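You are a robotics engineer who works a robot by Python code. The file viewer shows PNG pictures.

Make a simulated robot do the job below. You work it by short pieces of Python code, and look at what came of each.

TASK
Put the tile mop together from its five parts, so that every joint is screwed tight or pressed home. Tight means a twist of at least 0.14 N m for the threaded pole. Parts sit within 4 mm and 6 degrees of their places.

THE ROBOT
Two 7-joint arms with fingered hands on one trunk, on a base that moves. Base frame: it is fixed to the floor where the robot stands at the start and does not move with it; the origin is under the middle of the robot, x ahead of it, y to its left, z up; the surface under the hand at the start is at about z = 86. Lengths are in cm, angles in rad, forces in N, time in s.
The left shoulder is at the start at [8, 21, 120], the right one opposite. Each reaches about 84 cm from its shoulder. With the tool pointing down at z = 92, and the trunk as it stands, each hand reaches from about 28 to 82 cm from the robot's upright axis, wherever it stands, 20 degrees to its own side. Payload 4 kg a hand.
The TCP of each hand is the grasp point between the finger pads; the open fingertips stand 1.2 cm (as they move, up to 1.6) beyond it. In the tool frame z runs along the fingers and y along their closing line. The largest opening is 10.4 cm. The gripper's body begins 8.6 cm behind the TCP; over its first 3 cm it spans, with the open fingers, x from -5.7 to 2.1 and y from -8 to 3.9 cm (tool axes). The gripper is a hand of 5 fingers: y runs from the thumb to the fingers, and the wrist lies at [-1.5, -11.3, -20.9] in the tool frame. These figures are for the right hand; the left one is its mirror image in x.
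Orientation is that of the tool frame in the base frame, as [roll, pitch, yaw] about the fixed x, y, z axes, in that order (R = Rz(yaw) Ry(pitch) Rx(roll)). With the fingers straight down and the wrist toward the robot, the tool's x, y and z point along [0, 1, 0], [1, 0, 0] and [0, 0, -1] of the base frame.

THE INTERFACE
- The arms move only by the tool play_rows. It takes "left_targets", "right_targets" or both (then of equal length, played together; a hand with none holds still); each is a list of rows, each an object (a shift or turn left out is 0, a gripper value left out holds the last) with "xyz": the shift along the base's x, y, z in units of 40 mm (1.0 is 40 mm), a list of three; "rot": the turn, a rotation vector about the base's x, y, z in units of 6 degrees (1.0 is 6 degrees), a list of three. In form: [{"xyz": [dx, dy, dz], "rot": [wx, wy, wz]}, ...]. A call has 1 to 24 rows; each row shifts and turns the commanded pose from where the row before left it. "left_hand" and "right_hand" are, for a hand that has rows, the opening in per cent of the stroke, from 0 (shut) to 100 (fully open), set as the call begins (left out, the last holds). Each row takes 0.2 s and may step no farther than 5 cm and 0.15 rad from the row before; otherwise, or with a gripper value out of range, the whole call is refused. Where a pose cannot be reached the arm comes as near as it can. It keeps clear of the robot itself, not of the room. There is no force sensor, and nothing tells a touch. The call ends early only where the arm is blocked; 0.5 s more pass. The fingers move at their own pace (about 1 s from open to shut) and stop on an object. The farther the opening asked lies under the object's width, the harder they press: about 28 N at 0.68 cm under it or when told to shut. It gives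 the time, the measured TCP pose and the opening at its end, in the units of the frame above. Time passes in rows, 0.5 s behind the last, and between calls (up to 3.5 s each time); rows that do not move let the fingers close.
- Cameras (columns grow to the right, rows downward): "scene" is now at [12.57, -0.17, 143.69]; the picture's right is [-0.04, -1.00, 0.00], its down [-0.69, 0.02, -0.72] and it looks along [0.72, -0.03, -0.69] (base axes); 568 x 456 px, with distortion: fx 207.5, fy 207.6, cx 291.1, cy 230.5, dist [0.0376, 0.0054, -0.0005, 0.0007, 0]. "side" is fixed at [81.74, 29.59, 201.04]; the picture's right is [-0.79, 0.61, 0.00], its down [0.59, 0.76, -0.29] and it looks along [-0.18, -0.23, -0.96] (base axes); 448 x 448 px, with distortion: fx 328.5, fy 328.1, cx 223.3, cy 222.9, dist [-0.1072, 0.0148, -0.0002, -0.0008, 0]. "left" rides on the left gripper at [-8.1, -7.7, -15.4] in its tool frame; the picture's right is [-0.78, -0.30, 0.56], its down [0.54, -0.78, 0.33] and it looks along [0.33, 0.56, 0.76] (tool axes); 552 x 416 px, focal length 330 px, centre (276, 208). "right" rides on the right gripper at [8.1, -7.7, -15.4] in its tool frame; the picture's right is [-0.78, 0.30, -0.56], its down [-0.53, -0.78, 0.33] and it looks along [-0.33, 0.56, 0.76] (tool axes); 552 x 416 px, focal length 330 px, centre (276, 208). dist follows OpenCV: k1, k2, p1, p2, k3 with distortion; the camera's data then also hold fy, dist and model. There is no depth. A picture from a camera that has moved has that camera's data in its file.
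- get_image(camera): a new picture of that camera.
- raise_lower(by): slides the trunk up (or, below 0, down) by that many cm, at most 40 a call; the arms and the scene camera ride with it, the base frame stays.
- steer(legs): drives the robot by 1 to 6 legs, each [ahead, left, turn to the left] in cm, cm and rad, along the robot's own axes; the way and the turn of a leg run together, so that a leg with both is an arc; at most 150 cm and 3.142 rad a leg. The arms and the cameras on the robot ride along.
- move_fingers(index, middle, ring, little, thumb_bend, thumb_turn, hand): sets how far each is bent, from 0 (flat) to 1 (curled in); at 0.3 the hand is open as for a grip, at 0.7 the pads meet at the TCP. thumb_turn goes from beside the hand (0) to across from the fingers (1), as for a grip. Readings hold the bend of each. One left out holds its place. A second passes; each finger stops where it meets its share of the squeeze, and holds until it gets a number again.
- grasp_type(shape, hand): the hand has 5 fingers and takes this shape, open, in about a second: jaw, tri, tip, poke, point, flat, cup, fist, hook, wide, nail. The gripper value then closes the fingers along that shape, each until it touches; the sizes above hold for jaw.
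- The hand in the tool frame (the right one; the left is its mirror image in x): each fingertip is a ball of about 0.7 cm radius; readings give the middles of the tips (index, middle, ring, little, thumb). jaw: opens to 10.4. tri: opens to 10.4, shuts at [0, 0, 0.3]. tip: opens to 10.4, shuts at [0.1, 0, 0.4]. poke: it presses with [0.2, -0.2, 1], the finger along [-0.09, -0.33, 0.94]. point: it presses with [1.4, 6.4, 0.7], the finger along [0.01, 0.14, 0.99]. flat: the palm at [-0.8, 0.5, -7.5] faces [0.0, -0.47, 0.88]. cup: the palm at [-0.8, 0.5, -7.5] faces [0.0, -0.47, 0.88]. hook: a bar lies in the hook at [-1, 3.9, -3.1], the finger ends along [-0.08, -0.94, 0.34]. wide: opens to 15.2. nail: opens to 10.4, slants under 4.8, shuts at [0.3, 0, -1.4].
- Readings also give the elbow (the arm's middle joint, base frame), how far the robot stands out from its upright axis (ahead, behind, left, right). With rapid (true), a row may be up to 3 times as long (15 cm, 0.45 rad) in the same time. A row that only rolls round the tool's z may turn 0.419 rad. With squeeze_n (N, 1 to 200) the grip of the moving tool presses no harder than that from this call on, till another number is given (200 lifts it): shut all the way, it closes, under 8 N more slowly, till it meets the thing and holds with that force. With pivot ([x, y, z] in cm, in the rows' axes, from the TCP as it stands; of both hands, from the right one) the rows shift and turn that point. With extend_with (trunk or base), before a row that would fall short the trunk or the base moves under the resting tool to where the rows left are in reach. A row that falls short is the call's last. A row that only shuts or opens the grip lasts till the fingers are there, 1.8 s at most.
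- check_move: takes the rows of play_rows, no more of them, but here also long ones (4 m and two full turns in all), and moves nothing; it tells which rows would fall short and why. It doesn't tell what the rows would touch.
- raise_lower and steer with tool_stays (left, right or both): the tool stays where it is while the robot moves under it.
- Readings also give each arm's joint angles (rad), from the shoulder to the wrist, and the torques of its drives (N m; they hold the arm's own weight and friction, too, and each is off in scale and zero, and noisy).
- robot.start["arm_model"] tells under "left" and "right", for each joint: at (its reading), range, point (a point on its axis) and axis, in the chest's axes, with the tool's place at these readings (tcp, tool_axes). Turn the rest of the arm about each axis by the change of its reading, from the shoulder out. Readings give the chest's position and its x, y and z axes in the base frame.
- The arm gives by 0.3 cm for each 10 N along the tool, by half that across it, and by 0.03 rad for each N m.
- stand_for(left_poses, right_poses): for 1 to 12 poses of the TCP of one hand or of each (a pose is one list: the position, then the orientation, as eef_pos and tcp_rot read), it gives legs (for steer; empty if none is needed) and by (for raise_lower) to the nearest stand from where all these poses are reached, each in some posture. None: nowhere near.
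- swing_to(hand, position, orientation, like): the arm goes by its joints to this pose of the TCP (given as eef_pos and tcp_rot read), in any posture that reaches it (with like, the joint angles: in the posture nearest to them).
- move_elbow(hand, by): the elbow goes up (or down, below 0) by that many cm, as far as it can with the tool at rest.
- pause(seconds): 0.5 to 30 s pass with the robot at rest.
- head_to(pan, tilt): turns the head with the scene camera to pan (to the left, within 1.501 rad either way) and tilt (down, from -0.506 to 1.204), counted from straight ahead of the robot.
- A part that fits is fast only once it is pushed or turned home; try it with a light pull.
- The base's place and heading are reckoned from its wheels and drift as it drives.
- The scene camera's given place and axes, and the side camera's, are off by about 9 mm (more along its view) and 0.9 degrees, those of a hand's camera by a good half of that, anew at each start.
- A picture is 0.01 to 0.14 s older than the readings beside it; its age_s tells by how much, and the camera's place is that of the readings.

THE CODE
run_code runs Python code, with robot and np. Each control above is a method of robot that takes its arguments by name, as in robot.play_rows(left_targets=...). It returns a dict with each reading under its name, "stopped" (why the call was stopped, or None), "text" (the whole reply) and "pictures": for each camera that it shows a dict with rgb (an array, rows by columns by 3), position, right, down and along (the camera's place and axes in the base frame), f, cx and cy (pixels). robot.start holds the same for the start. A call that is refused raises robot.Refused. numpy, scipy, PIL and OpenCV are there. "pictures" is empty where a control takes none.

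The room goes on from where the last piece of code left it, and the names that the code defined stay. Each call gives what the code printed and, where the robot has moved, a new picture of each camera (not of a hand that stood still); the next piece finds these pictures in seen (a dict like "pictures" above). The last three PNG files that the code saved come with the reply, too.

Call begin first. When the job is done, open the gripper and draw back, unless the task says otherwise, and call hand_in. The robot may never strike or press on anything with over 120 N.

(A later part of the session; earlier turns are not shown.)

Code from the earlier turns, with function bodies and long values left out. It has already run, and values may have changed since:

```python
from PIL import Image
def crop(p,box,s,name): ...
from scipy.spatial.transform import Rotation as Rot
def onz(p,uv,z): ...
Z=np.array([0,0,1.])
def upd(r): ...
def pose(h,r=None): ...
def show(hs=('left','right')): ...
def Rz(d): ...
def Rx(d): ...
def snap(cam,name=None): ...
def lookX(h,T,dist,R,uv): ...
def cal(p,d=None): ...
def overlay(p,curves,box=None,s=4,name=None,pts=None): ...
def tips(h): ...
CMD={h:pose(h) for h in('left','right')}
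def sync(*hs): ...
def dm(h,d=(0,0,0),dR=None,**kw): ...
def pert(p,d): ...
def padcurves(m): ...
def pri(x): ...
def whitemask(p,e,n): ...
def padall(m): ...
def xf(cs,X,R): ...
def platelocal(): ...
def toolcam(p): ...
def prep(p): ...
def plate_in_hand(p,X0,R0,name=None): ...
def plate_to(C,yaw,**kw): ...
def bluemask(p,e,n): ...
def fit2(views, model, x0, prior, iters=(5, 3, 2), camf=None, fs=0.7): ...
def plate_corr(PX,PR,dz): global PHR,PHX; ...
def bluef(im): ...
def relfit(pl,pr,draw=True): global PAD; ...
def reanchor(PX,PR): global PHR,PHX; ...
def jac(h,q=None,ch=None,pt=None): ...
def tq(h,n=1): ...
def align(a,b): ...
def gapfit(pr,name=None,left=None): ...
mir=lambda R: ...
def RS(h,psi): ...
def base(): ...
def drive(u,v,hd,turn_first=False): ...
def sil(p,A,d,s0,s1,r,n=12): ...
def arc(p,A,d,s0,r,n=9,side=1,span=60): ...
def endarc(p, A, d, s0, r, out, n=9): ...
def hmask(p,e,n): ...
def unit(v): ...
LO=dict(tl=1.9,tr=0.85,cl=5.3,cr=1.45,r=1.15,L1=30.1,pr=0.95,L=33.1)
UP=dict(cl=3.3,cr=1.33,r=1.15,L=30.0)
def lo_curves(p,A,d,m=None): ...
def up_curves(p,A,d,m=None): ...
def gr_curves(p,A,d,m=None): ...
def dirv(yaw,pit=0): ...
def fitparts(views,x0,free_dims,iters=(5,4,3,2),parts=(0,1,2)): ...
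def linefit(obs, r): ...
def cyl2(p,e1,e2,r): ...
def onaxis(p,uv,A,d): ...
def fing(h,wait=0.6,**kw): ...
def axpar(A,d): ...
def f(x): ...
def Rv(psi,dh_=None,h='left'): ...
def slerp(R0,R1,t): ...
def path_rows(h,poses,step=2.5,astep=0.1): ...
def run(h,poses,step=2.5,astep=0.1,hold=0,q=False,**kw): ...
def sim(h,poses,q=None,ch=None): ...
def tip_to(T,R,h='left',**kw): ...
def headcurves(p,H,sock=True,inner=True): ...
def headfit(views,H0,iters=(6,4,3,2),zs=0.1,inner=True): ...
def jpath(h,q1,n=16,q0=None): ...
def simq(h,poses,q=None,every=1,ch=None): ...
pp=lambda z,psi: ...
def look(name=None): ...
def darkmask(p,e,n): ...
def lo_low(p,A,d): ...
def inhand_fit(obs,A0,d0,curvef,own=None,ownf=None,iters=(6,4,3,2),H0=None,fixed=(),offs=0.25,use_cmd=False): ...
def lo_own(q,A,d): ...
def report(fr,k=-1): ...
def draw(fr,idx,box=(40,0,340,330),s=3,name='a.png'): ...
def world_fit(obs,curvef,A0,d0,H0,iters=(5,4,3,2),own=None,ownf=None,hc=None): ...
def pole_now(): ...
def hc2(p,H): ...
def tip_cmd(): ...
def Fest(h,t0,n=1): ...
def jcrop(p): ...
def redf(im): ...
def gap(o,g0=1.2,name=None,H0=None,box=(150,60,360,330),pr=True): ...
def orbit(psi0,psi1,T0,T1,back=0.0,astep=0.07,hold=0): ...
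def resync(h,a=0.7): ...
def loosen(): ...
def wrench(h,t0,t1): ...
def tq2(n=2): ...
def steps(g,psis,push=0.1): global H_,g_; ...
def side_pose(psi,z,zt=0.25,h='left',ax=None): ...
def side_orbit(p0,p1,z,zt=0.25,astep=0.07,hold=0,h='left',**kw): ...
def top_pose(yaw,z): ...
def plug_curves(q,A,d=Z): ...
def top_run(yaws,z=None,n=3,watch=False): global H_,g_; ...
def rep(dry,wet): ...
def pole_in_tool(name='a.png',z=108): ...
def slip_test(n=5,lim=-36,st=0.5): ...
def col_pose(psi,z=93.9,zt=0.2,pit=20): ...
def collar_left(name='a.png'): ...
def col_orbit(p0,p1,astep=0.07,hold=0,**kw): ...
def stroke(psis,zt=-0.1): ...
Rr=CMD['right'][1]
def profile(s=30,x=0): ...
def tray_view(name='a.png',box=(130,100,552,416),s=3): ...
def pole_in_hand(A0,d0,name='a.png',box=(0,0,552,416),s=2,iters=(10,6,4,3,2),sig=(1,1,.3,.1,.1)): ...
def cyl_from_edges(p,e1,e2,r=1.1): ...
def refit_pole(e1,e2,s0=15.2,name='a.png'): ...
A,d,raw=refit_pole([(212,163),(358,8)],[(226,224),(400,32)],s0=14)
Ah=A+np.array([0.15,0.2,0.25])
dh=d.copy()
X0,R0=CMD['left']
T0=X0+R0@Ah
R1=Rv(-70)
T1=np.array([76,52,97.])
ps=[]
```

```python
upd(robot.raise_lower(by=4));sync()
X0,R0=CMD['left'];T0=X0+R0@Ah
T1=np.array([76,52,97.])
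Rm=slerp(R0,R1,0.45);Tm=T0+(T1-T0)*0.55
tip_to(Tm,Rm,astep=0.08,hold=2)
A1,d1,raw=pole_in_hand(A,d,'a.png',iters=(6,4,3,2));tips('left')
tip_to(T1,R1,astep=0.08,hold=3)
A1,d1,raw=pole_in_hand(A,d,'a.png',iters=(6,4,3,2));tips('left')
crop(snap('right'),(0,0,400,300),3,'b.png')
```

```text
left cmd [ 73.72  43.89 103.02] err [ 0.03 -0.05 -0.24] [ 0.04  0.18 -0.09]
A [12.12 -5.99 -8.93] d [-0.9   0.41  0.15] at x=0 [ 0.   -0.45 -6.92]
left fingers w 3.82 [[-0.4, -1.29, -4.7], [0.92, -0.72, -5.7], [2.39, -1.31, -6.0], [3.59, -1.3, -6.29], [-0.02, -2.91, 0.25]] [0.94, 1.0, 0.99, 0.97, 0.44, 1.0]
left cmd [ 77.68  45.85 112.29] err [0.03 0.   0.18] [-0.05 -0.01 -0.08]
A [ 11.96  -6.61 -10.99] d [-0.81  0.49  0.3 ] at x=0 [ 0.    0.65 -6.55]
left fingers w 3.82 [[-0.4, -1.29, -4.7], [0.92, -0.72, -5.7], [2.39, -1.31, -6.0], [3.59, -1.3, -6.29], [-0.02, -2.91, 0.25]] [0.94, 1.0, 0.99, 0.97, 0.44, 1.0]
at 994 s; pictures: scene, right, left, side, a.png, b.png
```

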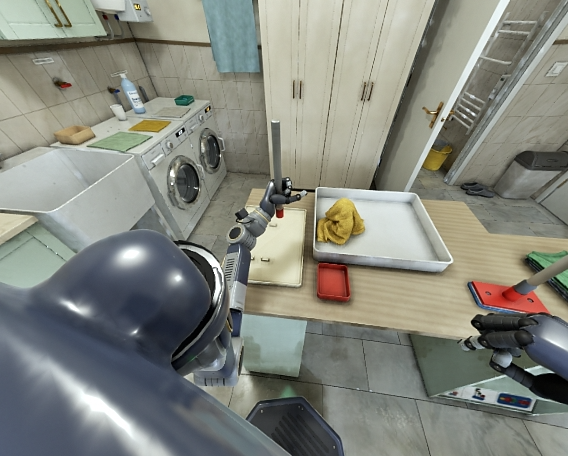

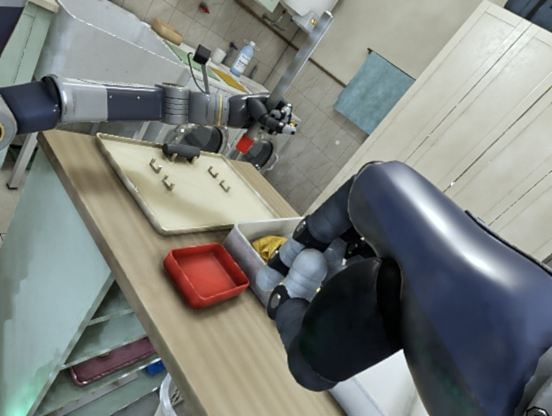

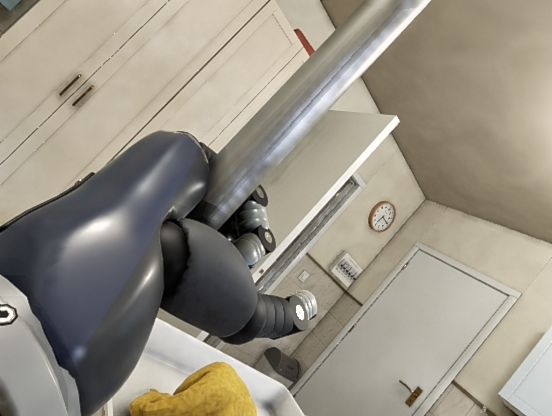

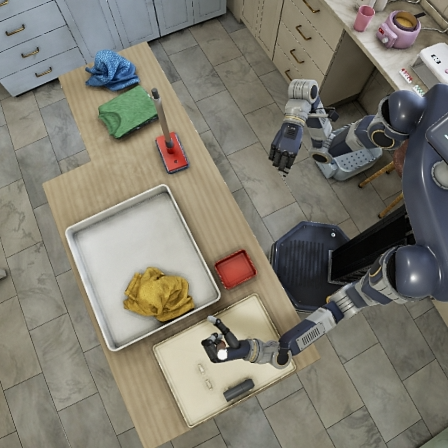

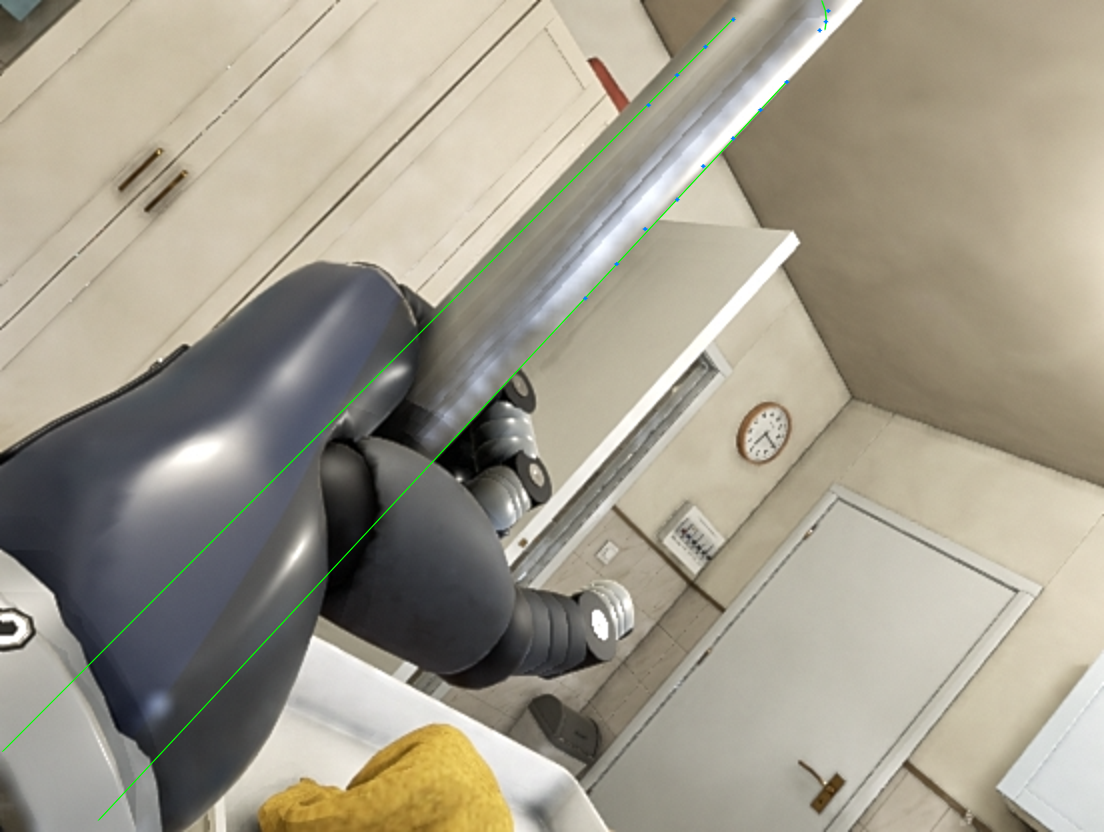

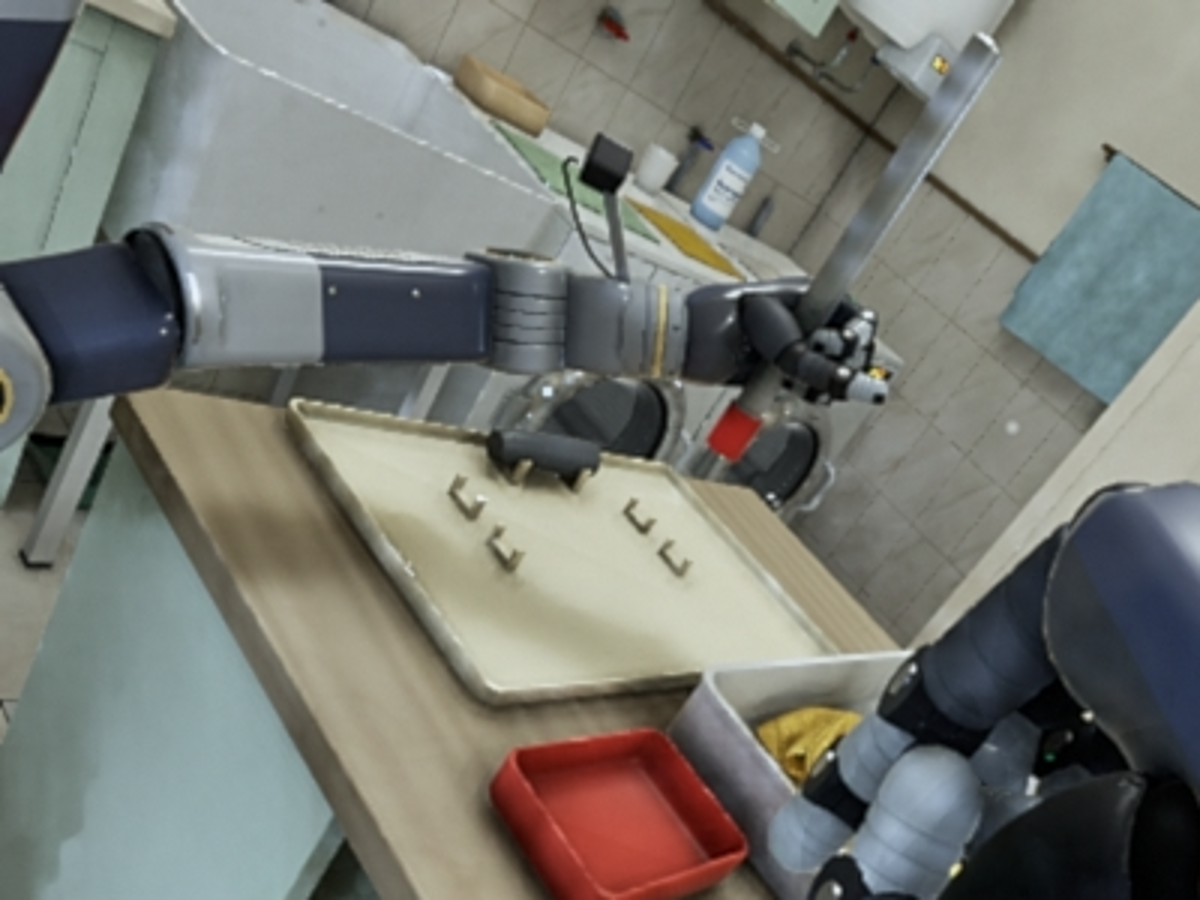

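```python
upd(robot.raise_lower(by=16));sync()
tip_to([63,41,116],Rv(-80),astep=0.08)
show()
upd(robot.head_to(pan=0.0,tilt=0.6))
drive(10.5,-19.5,0,turn_first=True)
show()
```

```text
left cmd [ 63.58  34.65 131.29] err [-0.17 -0.17  0.11] [ 0.04 -0.15 -0.25]
left pos [ 63.41  34.48 131.4 ] x [ 0.45 -0.13 -0.89] y [0.89 0.2  0.42] z [ 0.12 -0.97  0.2 ] w 3.82 
   q [1.103, -0.222, -0.572, 2.033, 1.784, -0.777, -0.276] tq [0.65, 2.29, -0.96, 5.7, 1.08, -0.28, 0.03] elb [ 22.96  52.23 110.93] bend [0.94, 1.0, 0.99, 0.97, 0.44, 1.0]
right pos [ 37.92  15.87 127.99] x [-0.71  0.7   0.08] y [0.63 0.58 0.52] z [ 0.32  0.42 -0.85] w 0.03 
   q [0.511, 0.527, -0.234, 2.094, 1.545, -1.855, -0.482] tq [-0.07, 7.45, 0.74, 1.11, 0.51, 1.1, -0.02] elb [ 13.94   7.96 113.08] bend [0.71, 0.93, 0.95, 0.96, 1.0, 1.0]
t 999.5 chest [ 12.78  41.74 140.  ] hd -0.5680000000000001
base [ 10.4 -19.4   0.5]
left pos [ 57.16   2.27 131.42] x [ 0.44  0.14 -0.89] y [0.63 0.65 0.42] z [ 0.63 -0.75  0.2 ] w 3.82 
   q [1.103, -0.222, -0.572, 2.033, 1.784, -0.777, -0.274] tq [0.17, 1.51, -1.25, 6.28, 0.9, -0.27, -0.04] elb [ 13.98  -5.29 110.88] bend [0.94, 1.0, 0.99, 0.97, 0.44, 1.0]
right pos [ 46.23 -27.28 127.93] x [-0.98  0.2   0.08] y [0.21 0.83 0.52] z [ 0.04  0.52 -0.85] w 0.03 
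   q [0.511, 0.527, -0.234, 2.094, 1.545, -1.855, -0.482] tq [0.55, 7.07, 1.12, 1.28, 0.59, 1.0, -0.02] elb [ 30.33 -47.02 113.11] bend [0.71, 0.93, 0.95, 0.96, 1.0, 1.0]
t 1006.4 chest [ 10.89 -19.26 140.02] hd 0.009000000000000008
at 1006 s; pictures: scene, right, left, side
```

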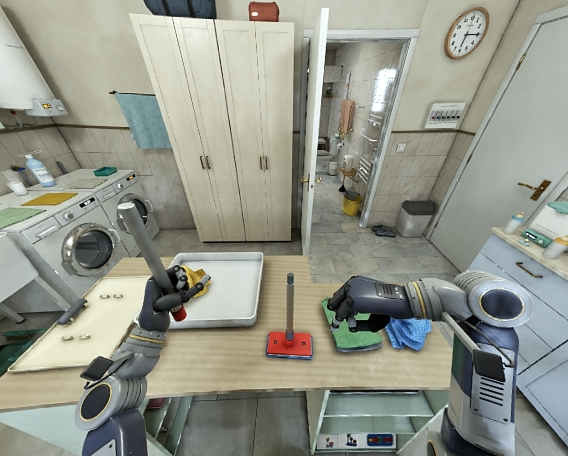

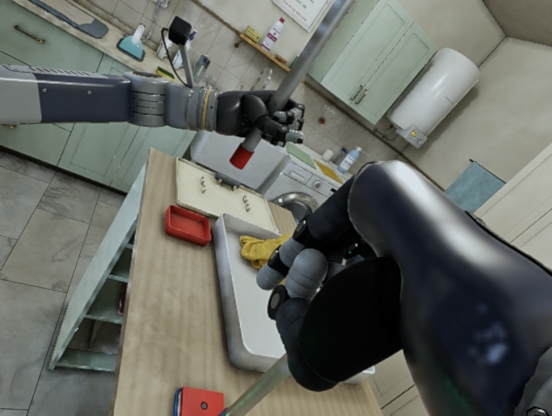

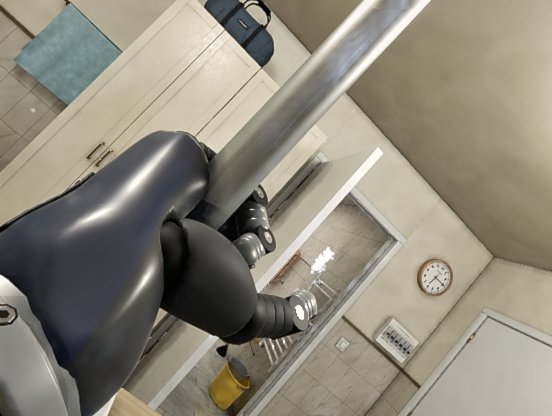

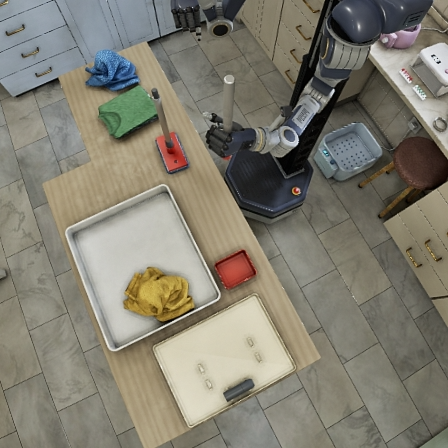

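```python
ps_=snap('scene');pr=cal(snap('right'))
print(onz(ps_,(289.7,339),88), onz(ps_,(290,274),123.3))
AX=np.array([63.6,-19.7,0])
def view_pose(ang,z,dist=24,uv=(200,130),tilt=0):
    R=Rz(ang)@Rx(tilt)@Rr
    return lookX('right',AX+[0,0,z],dist,R,uv),R
sim('right',[view_pose(a,124.5) for a in(-65,-30,0,20)])
for psi in(-45,-60,-75):
    R=Rv(psi);sim('left',[(AX+[0,0,125]-R@Ah,R),(AX+[0,0,119]-R@Ah,R)])
```

```text
[ 65.06 -18.14  88.  ] [ 63.81 -18.34 123.3 ]
[ 57.21 -28.43 122.42] q [ 0.2   0.13 -0.48  2.32 -0.02 -1.24  0.17] e 0.00 elb [ 20.84 -41.65 110.07] wr [ 37.57 -35.12 134.19]
[ 63.37 -30.52 122.42] q [ 0.4   0.49 -0.22  1.82  1.01 -1.41 -0.57] e 0.00 elb [ 30.17 -45.47 112.7 ] wr [ 51.12 -47.26 134.19]
[ 68.81 -29.19 122.42] q [ 0.29  0.91 -0.17  1.1   1.34 -1.66 -1.06] e 0.00 elb [ 40.21 -46.92 120.02] wr [ 66.57 -49.81 134.19]
[ 71.74 -26.83 122.42] q [ 0.15  1.31 -0.18  0.32  1.38 -1.82 -1.52] e 0.00 elb [ 46.93 -44.76 130.47] wr [ 76.69 -46.98 134.19]
[ 67.72 -24.57 140.29] q [-0.06  0.51 -0.68  1.72  1.95  0.59 -0.56] e 0.00 elb [ 31.78   2.33 113.13] wr [ 47.65 -16.87 129.95]
[ 67.72 -24.57 134.29] q [ 0.02  0.41 -0.77  1.63  1.62  0.57 -0.22] e 0.00 elb [ 28.93   3.34 111.93] wr [ 47.65 -16.87 123.95]
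[ 66.32 -25.47 140.29] q [ 0.2   0.55 -0.86  1.75  2.21  0.33 -0.56] e 0.00 elb [ 32.25   6.21 113.75] wr [ 48.93 -12.84 129.95]
[ 66.32 -25.47 134.29] q [ 0.33  0.47 -1.04  1.66  1.61  0.33  0.04] e 0.00 elb [ 29.87   7.61 112.89] wr [ 48.93 -12.84 123.95]
[ 64.73 -25.98 140.29] q [ 0.44  0.68 -1.08  1.72  2.19  0.1  -0.24] e 0.00 elb [ 33.99  11.14 116.16] wr [ 51.21  -9.28 129.95]
[ 64.73 -25.98 134.29] q [ 0.22  0.39 -0.71  1.63  2.29 -0.18 -0.61] e 0.00 elb [ 27.89   5.25 111.74] wr [ 51.2   -9.28 123.95]
at 1006 s; pictures: none, as the robot has not moved
```

```python
AX=np.array([63.9,-18.4,0])
X0,R0=CMD['left'];T0=X0+R0@Ah
tip_to([T0[0]+3,T0[1]-2,128.5],Rv(-42),astep=0.08)
tip_to(AX+[0,0,128.5],Rv(-42),step=2.0,hold=1)
run('right',[(np.array([52,-32,124.]),Rz(-30)@Rr),view_pose(-60,125)],hold=2)
o1=look()
run('right',[view_pose(a,125) for a in(-45,-30,-15,0,10)],hold=2)
o2=look()
def both(q,A,d,P,dp=Z): return [c[0] for c in plug_curves(q,P,dp)]+up_curves(q,A,d)
ims=[]
for o in(o1,o2):
    q=cal(o);ims.append(overlay(q,both(q,o['LX']+o['LR']@Ah,o['LR']@dh,AX+[0,0,90.08]),(40,0,400,330),3))
Image.fromarray(np.hstack(ims)).save('a.png')
```

```text
left cmd [ 60.6    0.68 143.79] err [ 0.16 -0.11  0.05] [-0.02 -0.08 -0.3 ]
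left cmd [ 68.27 -23.05 143.79] err [ 0.22 -0.19 -0.24] [ 0.03 -0.   -0.22]
right cmd [ 58.29 -27.66 122.92] err [-0.2  -0.1  -0.03] [ 0.31  0.15 -0.04]
right cmd [ 70.68 -26.84 122.92] err [-0.18 -0.22  0.11] [-0.17  0.07 -0.3 ]
at 1019 s; pictures: scene, right, left, side
```

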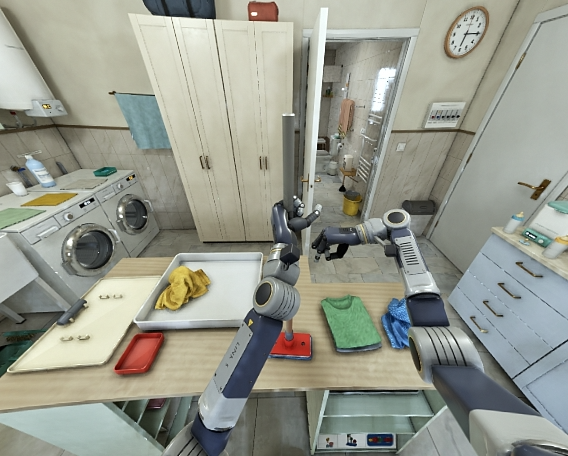

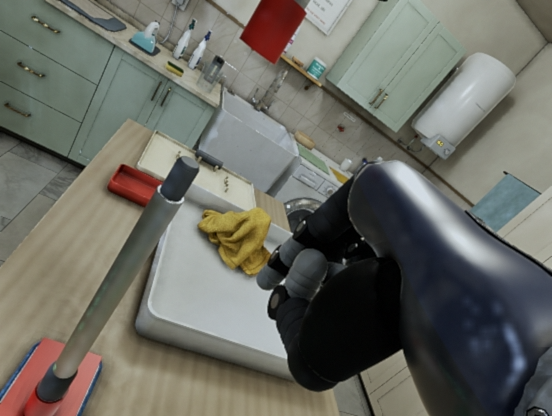

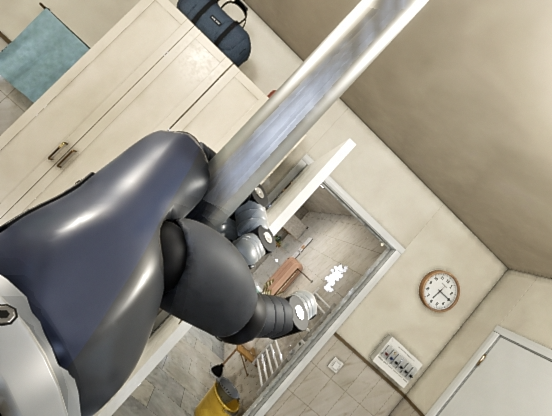

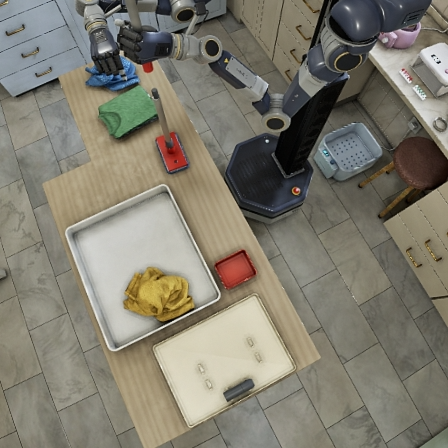

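```python
ims=[]
for o in(o1,o2):
    q=cal(o);ims.append(overlay(q,both(q,o['LX']+o['LR']@Ah,o['LR']@dh,AX+[0,0,90.08]),(0,0,400,416),2))
Image.fromarray(np.hstack(ims)).save('c.png')
```

```text
at 1019 s; pictures: c.png
```

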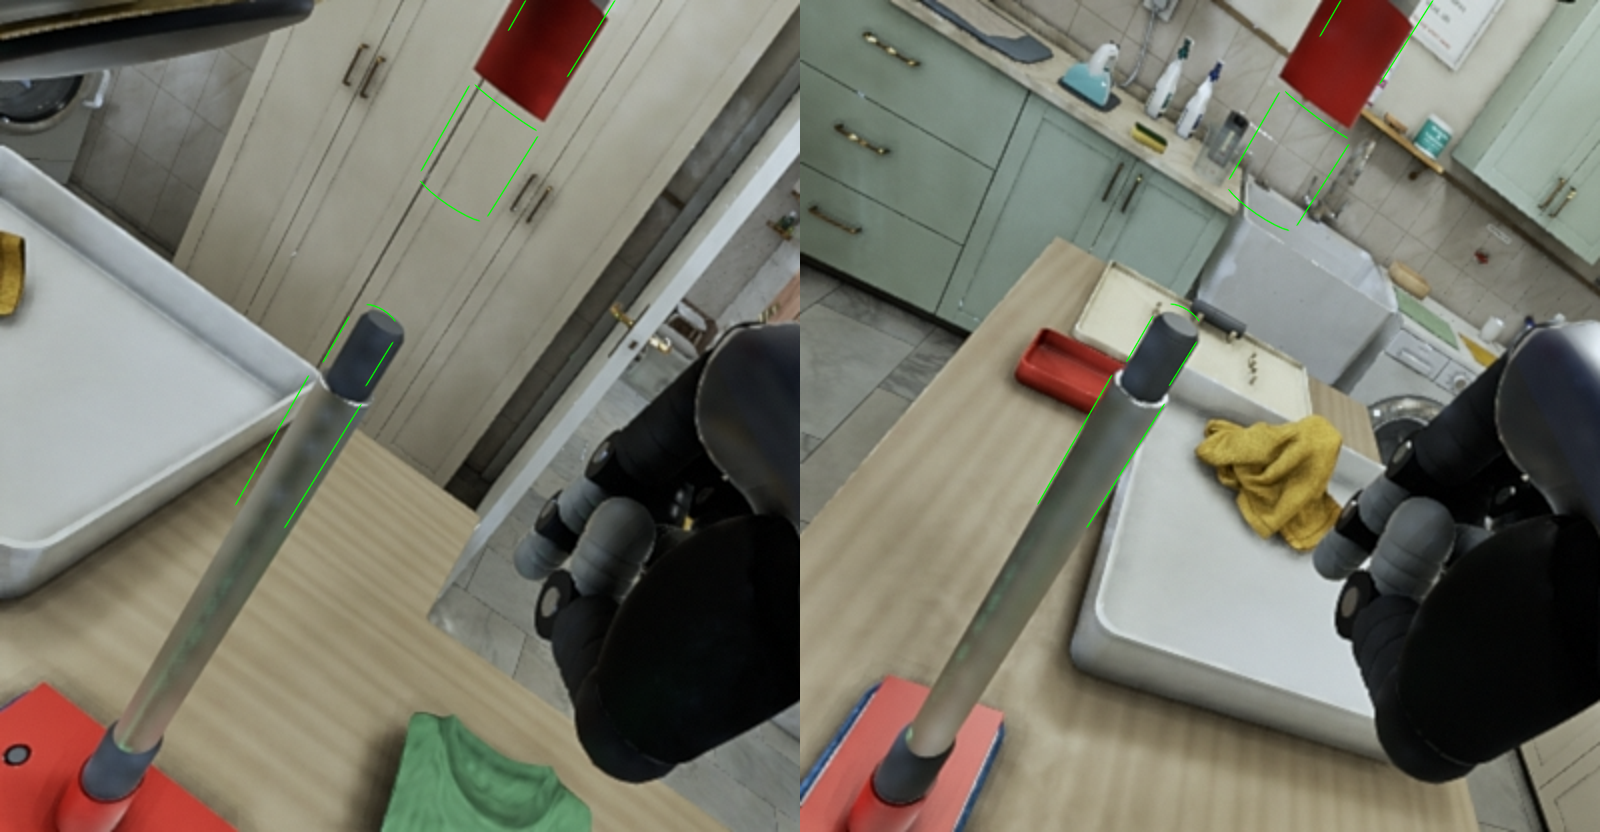

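```python
Ah=Ah+3.8*dh
tip_to(AX+[0,-0.2,126],Rv(-42),step=1.5,hold=1)
OB=[]
for a,z,di in[(12,126,24),(12,139,30),(-38,139,32),(-38,126,25)]:
    if a==-38 and z==139: run('right',[view_pose(b,139,31) for b in(0,-15,-30)],q=True)
    run('right',[view_pose(a,z,di)],hold=2,q=True);OB.append(look())
ims=[]
for o in OB:
    q=cal(o);ims.append(overlay(q,both(q,o['LX']+o['LR']@Ah,o['LR']@dh,AX+[0,-0.2,90.08]),(0,0,420,416),1))
Image.fromarray(np.hstack(ims)).save('a.png')
```

```text
left cmd [ 68.27 -23.25 137.49] err [ 0.24 -0.17 -0.02] [-0.04 -0.03 -0.24]
at 1030 s; pictures: scene, right, left, side, a.png
```

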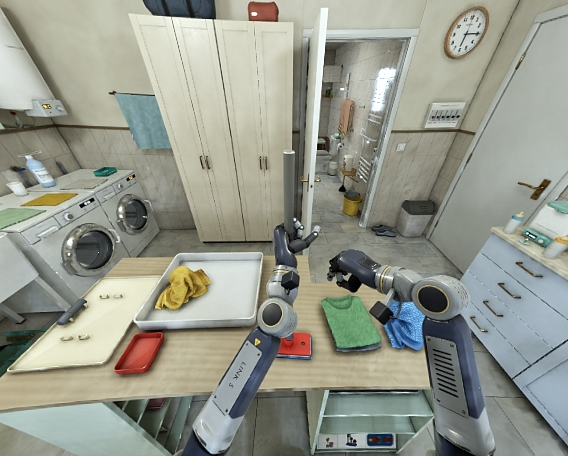

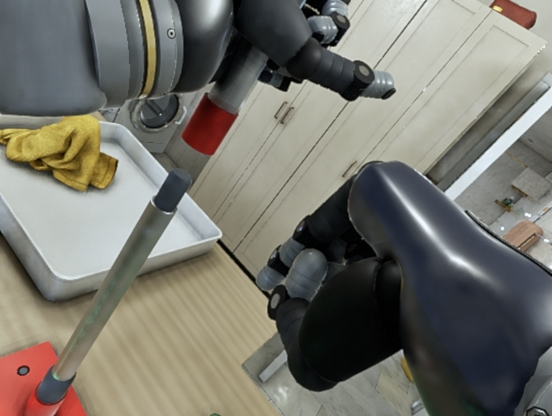

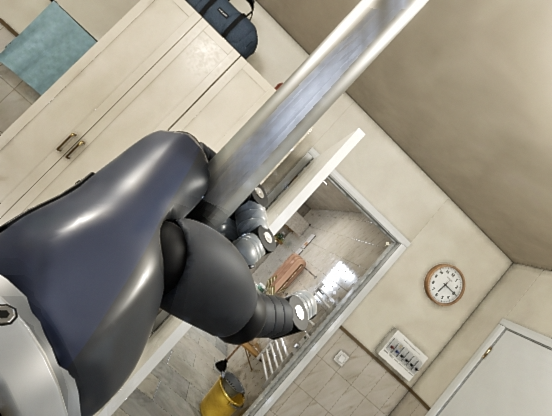

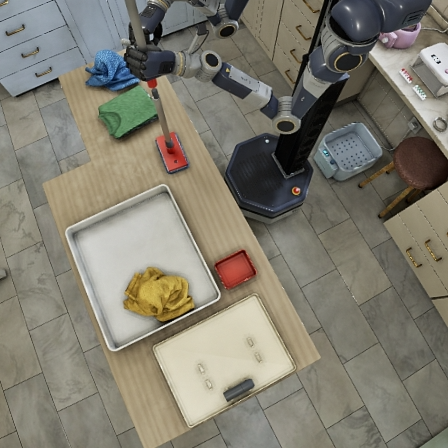

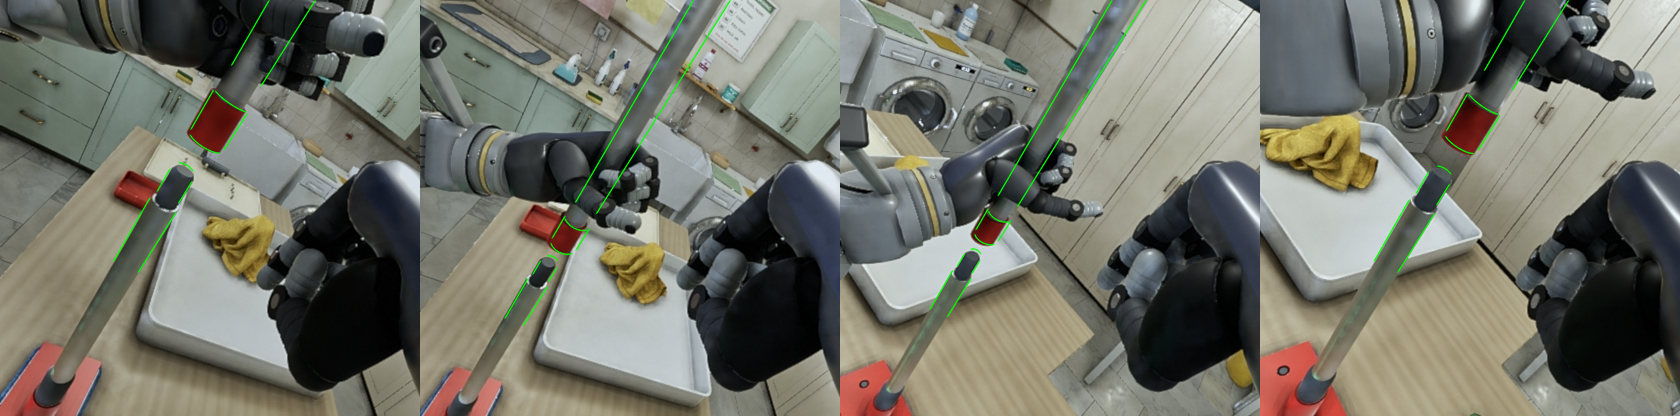

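```python
def low_c(q,P,d,plug=True,top=30):
    cs=sil(q,P,d,7,top,1.1,24)+sil(q,P,d,2.2,5.1,LO['cr'],4)
    if plug: cs+=sil(q,P,d,30.5,32.6,LO['pr'],8)+[endarc(q,P,d,33.2,0.66,1)]
    if top>=30: cs+=[arc(q,P,d,30.1,1.1,7)]
    return [(c,hmask,None,8) for c in cs]
def upp_c(q,A,d,s1=15,s2=29.5):
    cs=sil(q,A,d,.1,3.3,UP['cr'],10)+[endarc(q,A,d,0,UP['cr'],-1),arc(q,A,d,3.4,UP['cr'])]+sil(q,A,d,3.9,5.0,1.1,3)+sil(q,A,d,s1,s2,1.1,14)
    return [(c,hmask,None,8) for c in cs]
def pair_fit(obs,P0,dp0,A0,d0,f1=low_c,f2=upp_c,piv1=32,piv2=1,iters=(7,5,3,2),st=(.03,.05),sp=(1,1)):
    a1=axpar(P0,dp0);a2=axpar(A0,d0);vs=[cal(o) for o in obs];n=len(vs)
    camf=lambda x,i:pert(vs[i],x[10+6*i:16+6*i])
    mod=lambda x,i:f1(camf(x,i),*a1(x[:5],piv1))+f2(camf(x,i),*a2(x[5:10],piv2))
    sig=np.r_[[sp[0]]*3,st[0],st[0],[sp[1]]*3,st[1],st[1],np.tile([.1]*3+[.003]*3,n)]
    x,s,E=fit2(vs,mod,np.zeros(len(sig)),lambda x:x/sig,iters=iters,camf=camf)
    P,dp=a1(x[:5],piv1);A,d=a2(x[5:10],piv2)
    return dict(P=P,dp=dp,A=A,d=d,cam=[camf(x,i) for i in range(n)],cur=[[c[0] for c in mod(x,i)] for i in range(n)],E=E,x=x)
def rep(f,L=33.2):
    T=f['P']+f['dp']*L;print('top',T,'mouth',f['A'],'mouth-top',f['A']-T,'tilt low',np.degrees(f['dp'][:2]),'tilt up',np.degrees(f['d'][:2]))
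o=OB[-1]
f=pair_fit(OB,AX+[0,-0.2,89.9],Z,o['LX']+o['LR']@Ah,o['LR']@dh);rep(f)
draw(f,[0,3],(100,40,300,280),4,'a.png');draw(f,[1,2],(0,0,350,416),2,'b.png')
```

```text
top [ 63.88 -18.66 123.11] mouth [ 63.96 -18.45 125.78] mouth-top [0.08 0.21 2.67] tilt low [ 0.09 -0.15] tilt up [-0.17  0.18]
at 1030 s; pictures: a.png, b.png
```

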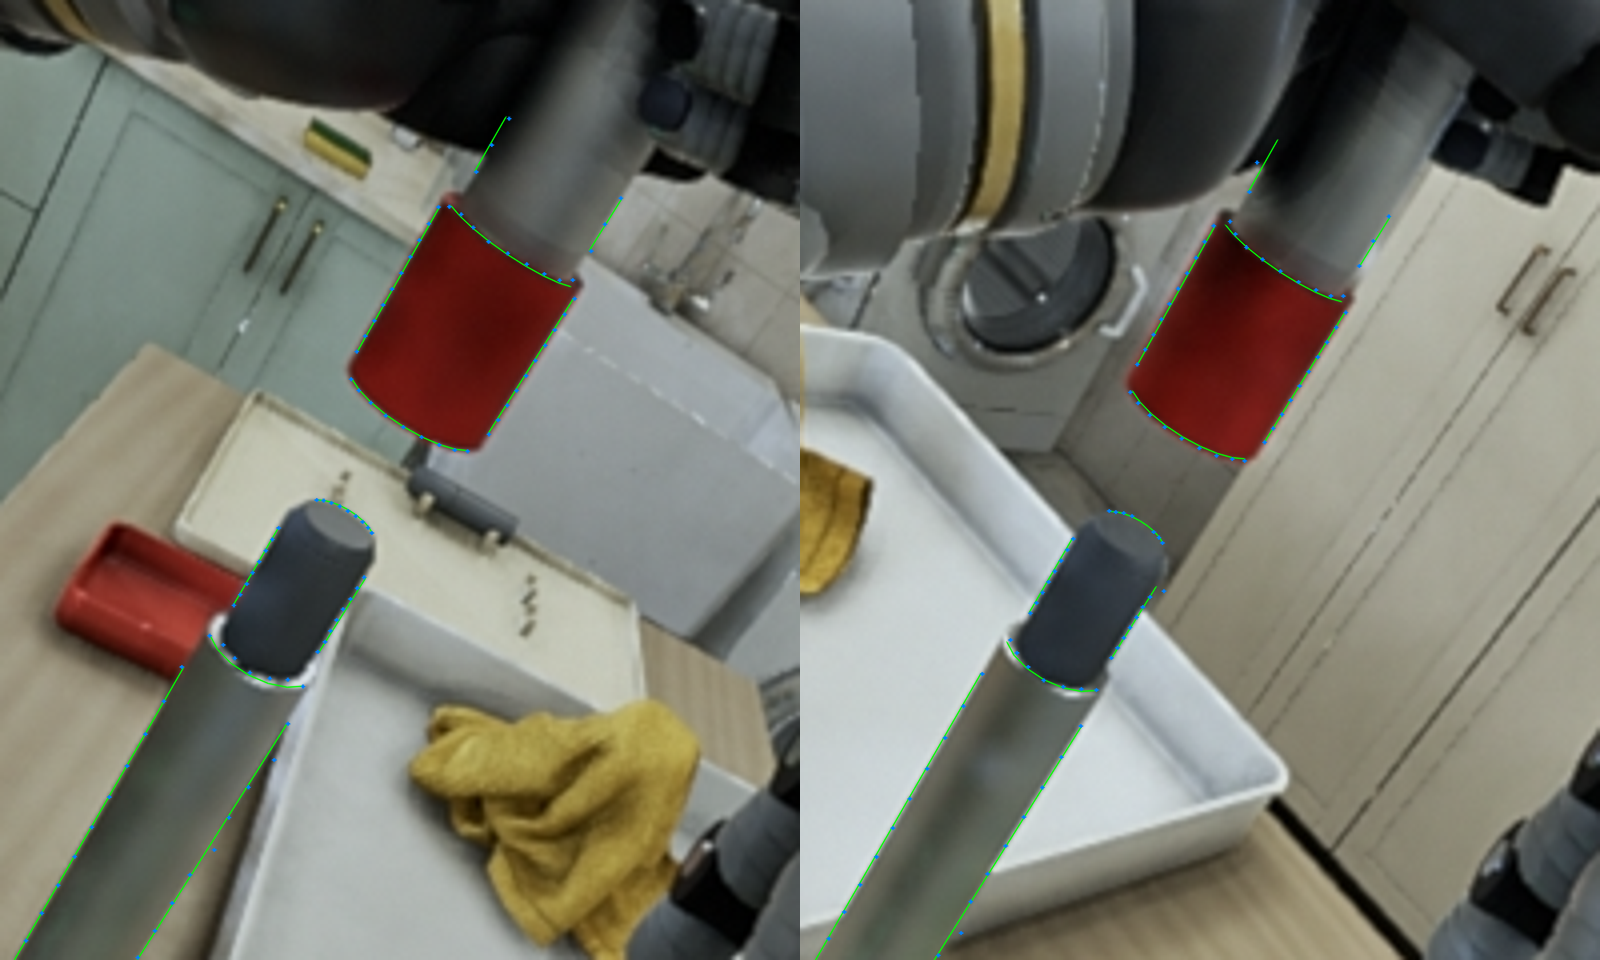

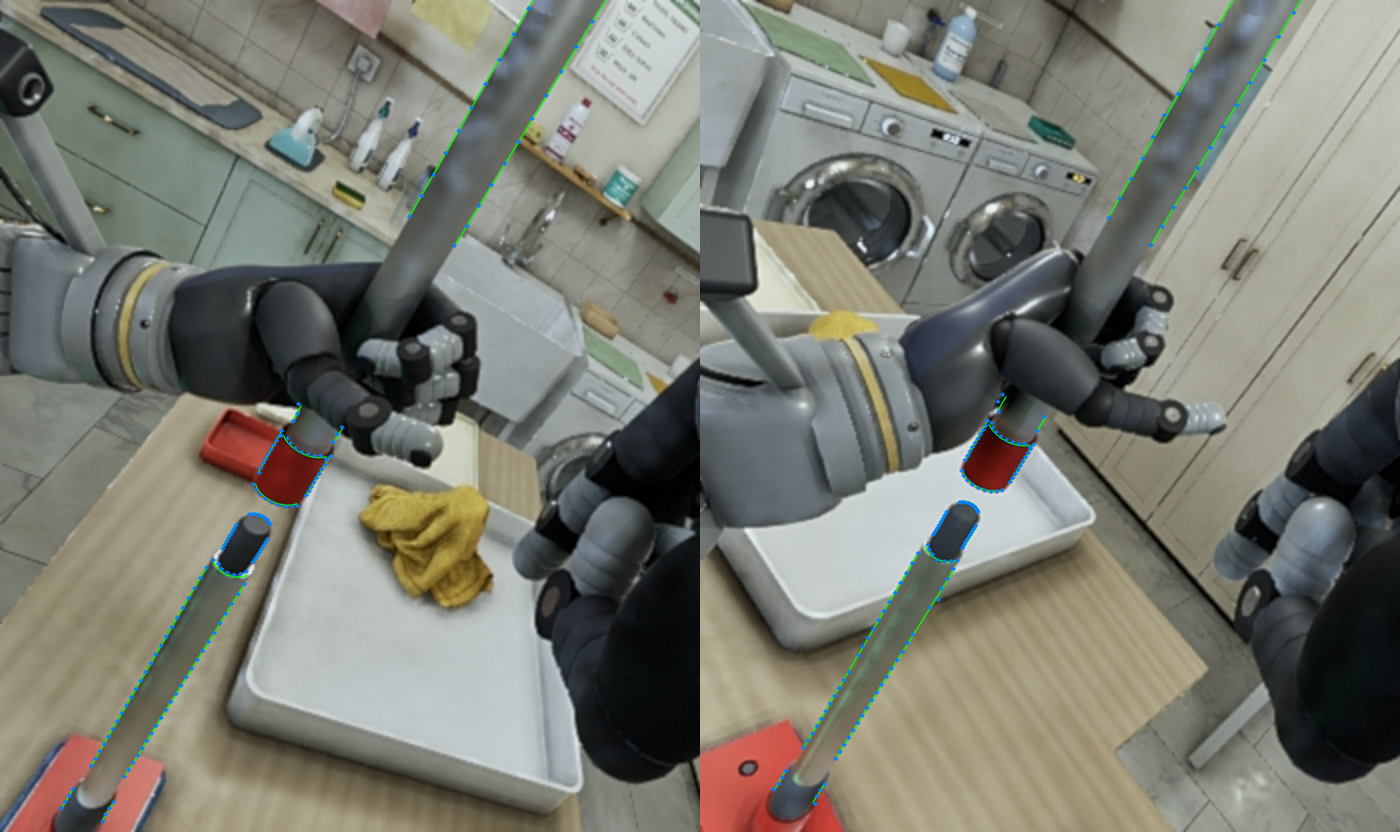

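```python
FP=f
dm('left',[-0.08,-0.21,-2.2],step=0.8,hold=2)
def two_views(order,z=124,di=23):
    out=[]
    for k,a in enumerate(order):
        a0=VA[0]
        n=max(1,int(abs(a-a0)/14))
        run('right',[view_pose(b,z,di) for b in np.linspace(a0,a,n+1)[1:]],hold=2,q=True);VA[0]=a;out.append(look())
    return out
VA=[-38]
OB=two_views([-38,14])
up2=lambda q,A,d:upp_c(q,A,d,4.0,5.0)
f=pair_fit(OB,FP['P'],FP['dp'],FP['A']+[-.08,-.21,-2.2],FP['d'],f2=up2,st=(.005,.005),iters=(5,3,2));rep(f)
draw(f,[0,1],(110,50,290,250),4,'a.png')
```

```text
left cmd [ 68.19 -23.46 135.29] err [ 0.23 -0.19  0.13] [-0.04 -0.03 -0.24]
top [ 63.87 -18.65 123.25] mouth [ 63.73 -18.81 123.69] mouth-top [-0.15 -0.16  0.44] tilt low [ 0.14 -0.1 ] tilt up [-0.15  0.33]
at 1035 s; pictures: scene, right, left, side, a.png
```

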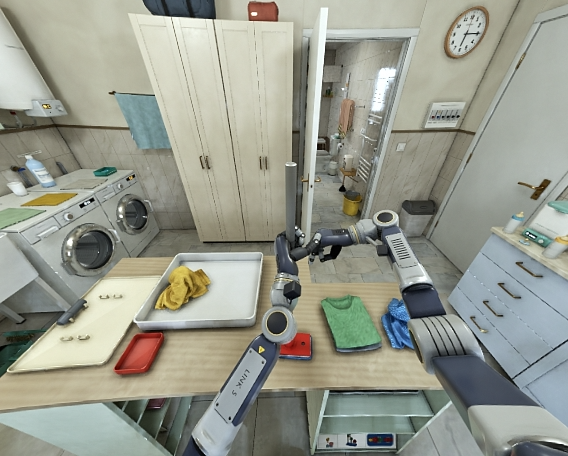

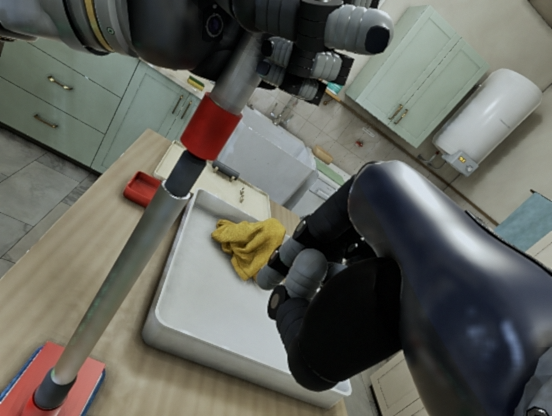

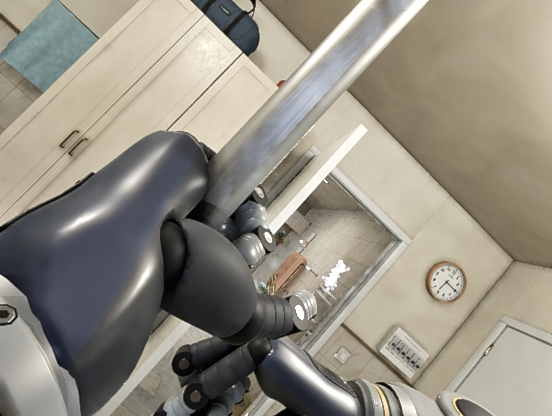

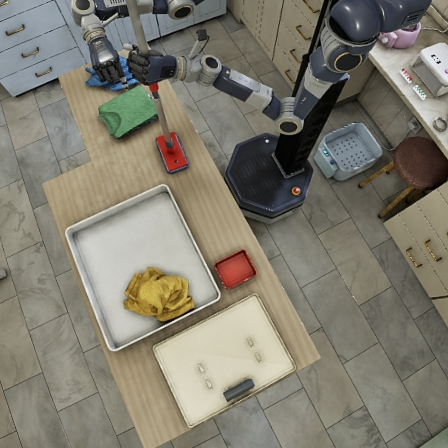

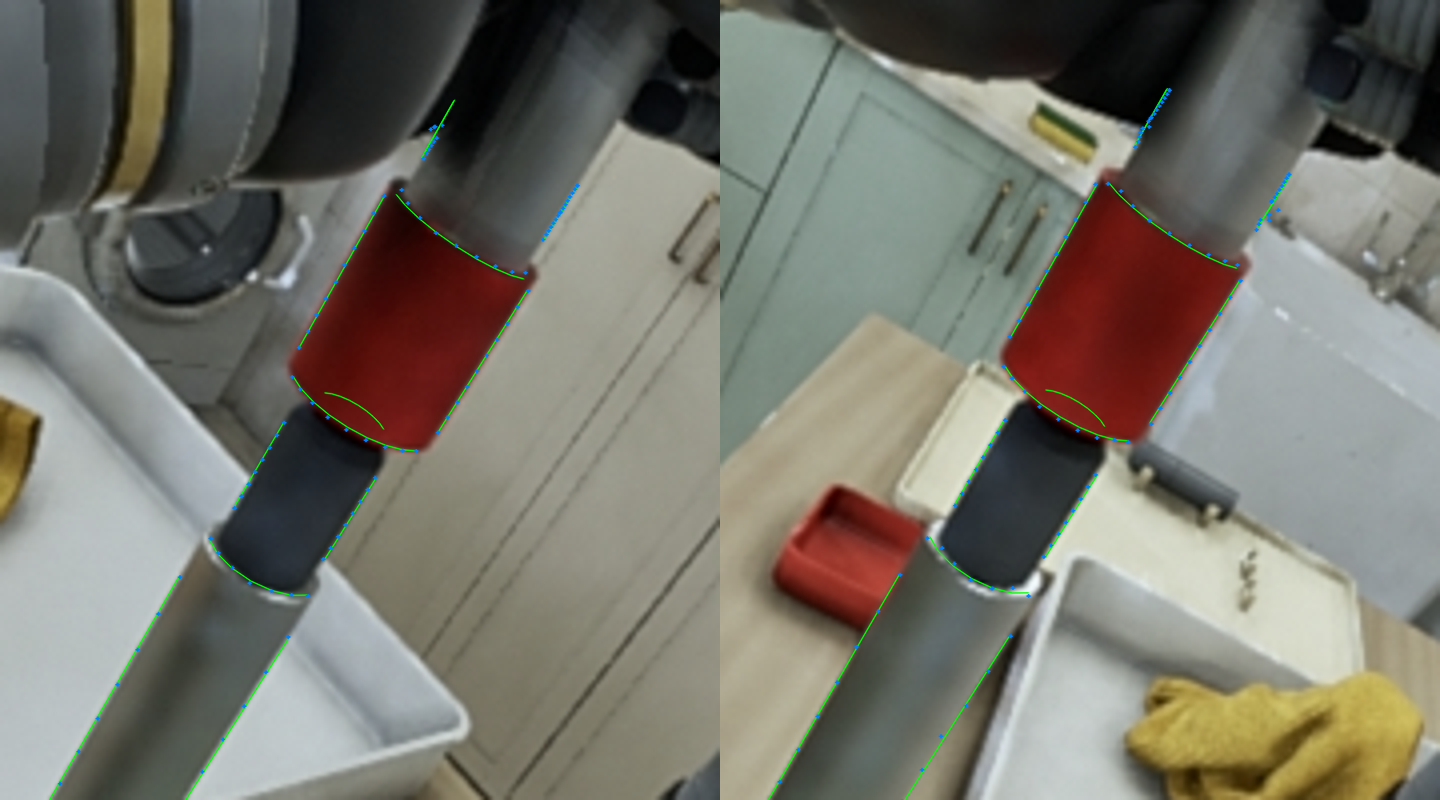

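```python
FP=f
run('right',[view_pose(14,122,28),view_pose(0,121,28),view_pose(-15,121,27)],hold=1,q=True);VA[0]=-15
dm('left',[0.12,0.12,0],hold=1,q=True)
t0=tq('left',3);z0=pose('left')[0][2];zc0=CMD['left'][0][2]
for k in range(4):
    dm('left',[0,0,-0.4],step=0.2,q=True);t1=tq('left',2)
    print('cmd %.2f moved %.2f'%(CMD['left'][0][2]-zc0,pose('left')[0][2]-z0),'F',wrench('left',t0,t1))
o=look();crop(o,(120,20,300,220),4,'a.png')
```

```text
cmd -0.40 moved -0.30 F [ 0.37 -0.04  0.54]
cmd -0.80 moved -0.75 F [-0.32  0.47  0.07]
cmd -1.20 moved -1.31 F [-1.34  1.14 -0.55]
cmd -1.60 moved -1.48 F [-1.9   1.31 -0.4 ]
at 1044 s; pictures: scene, right, left, side, a.png
```

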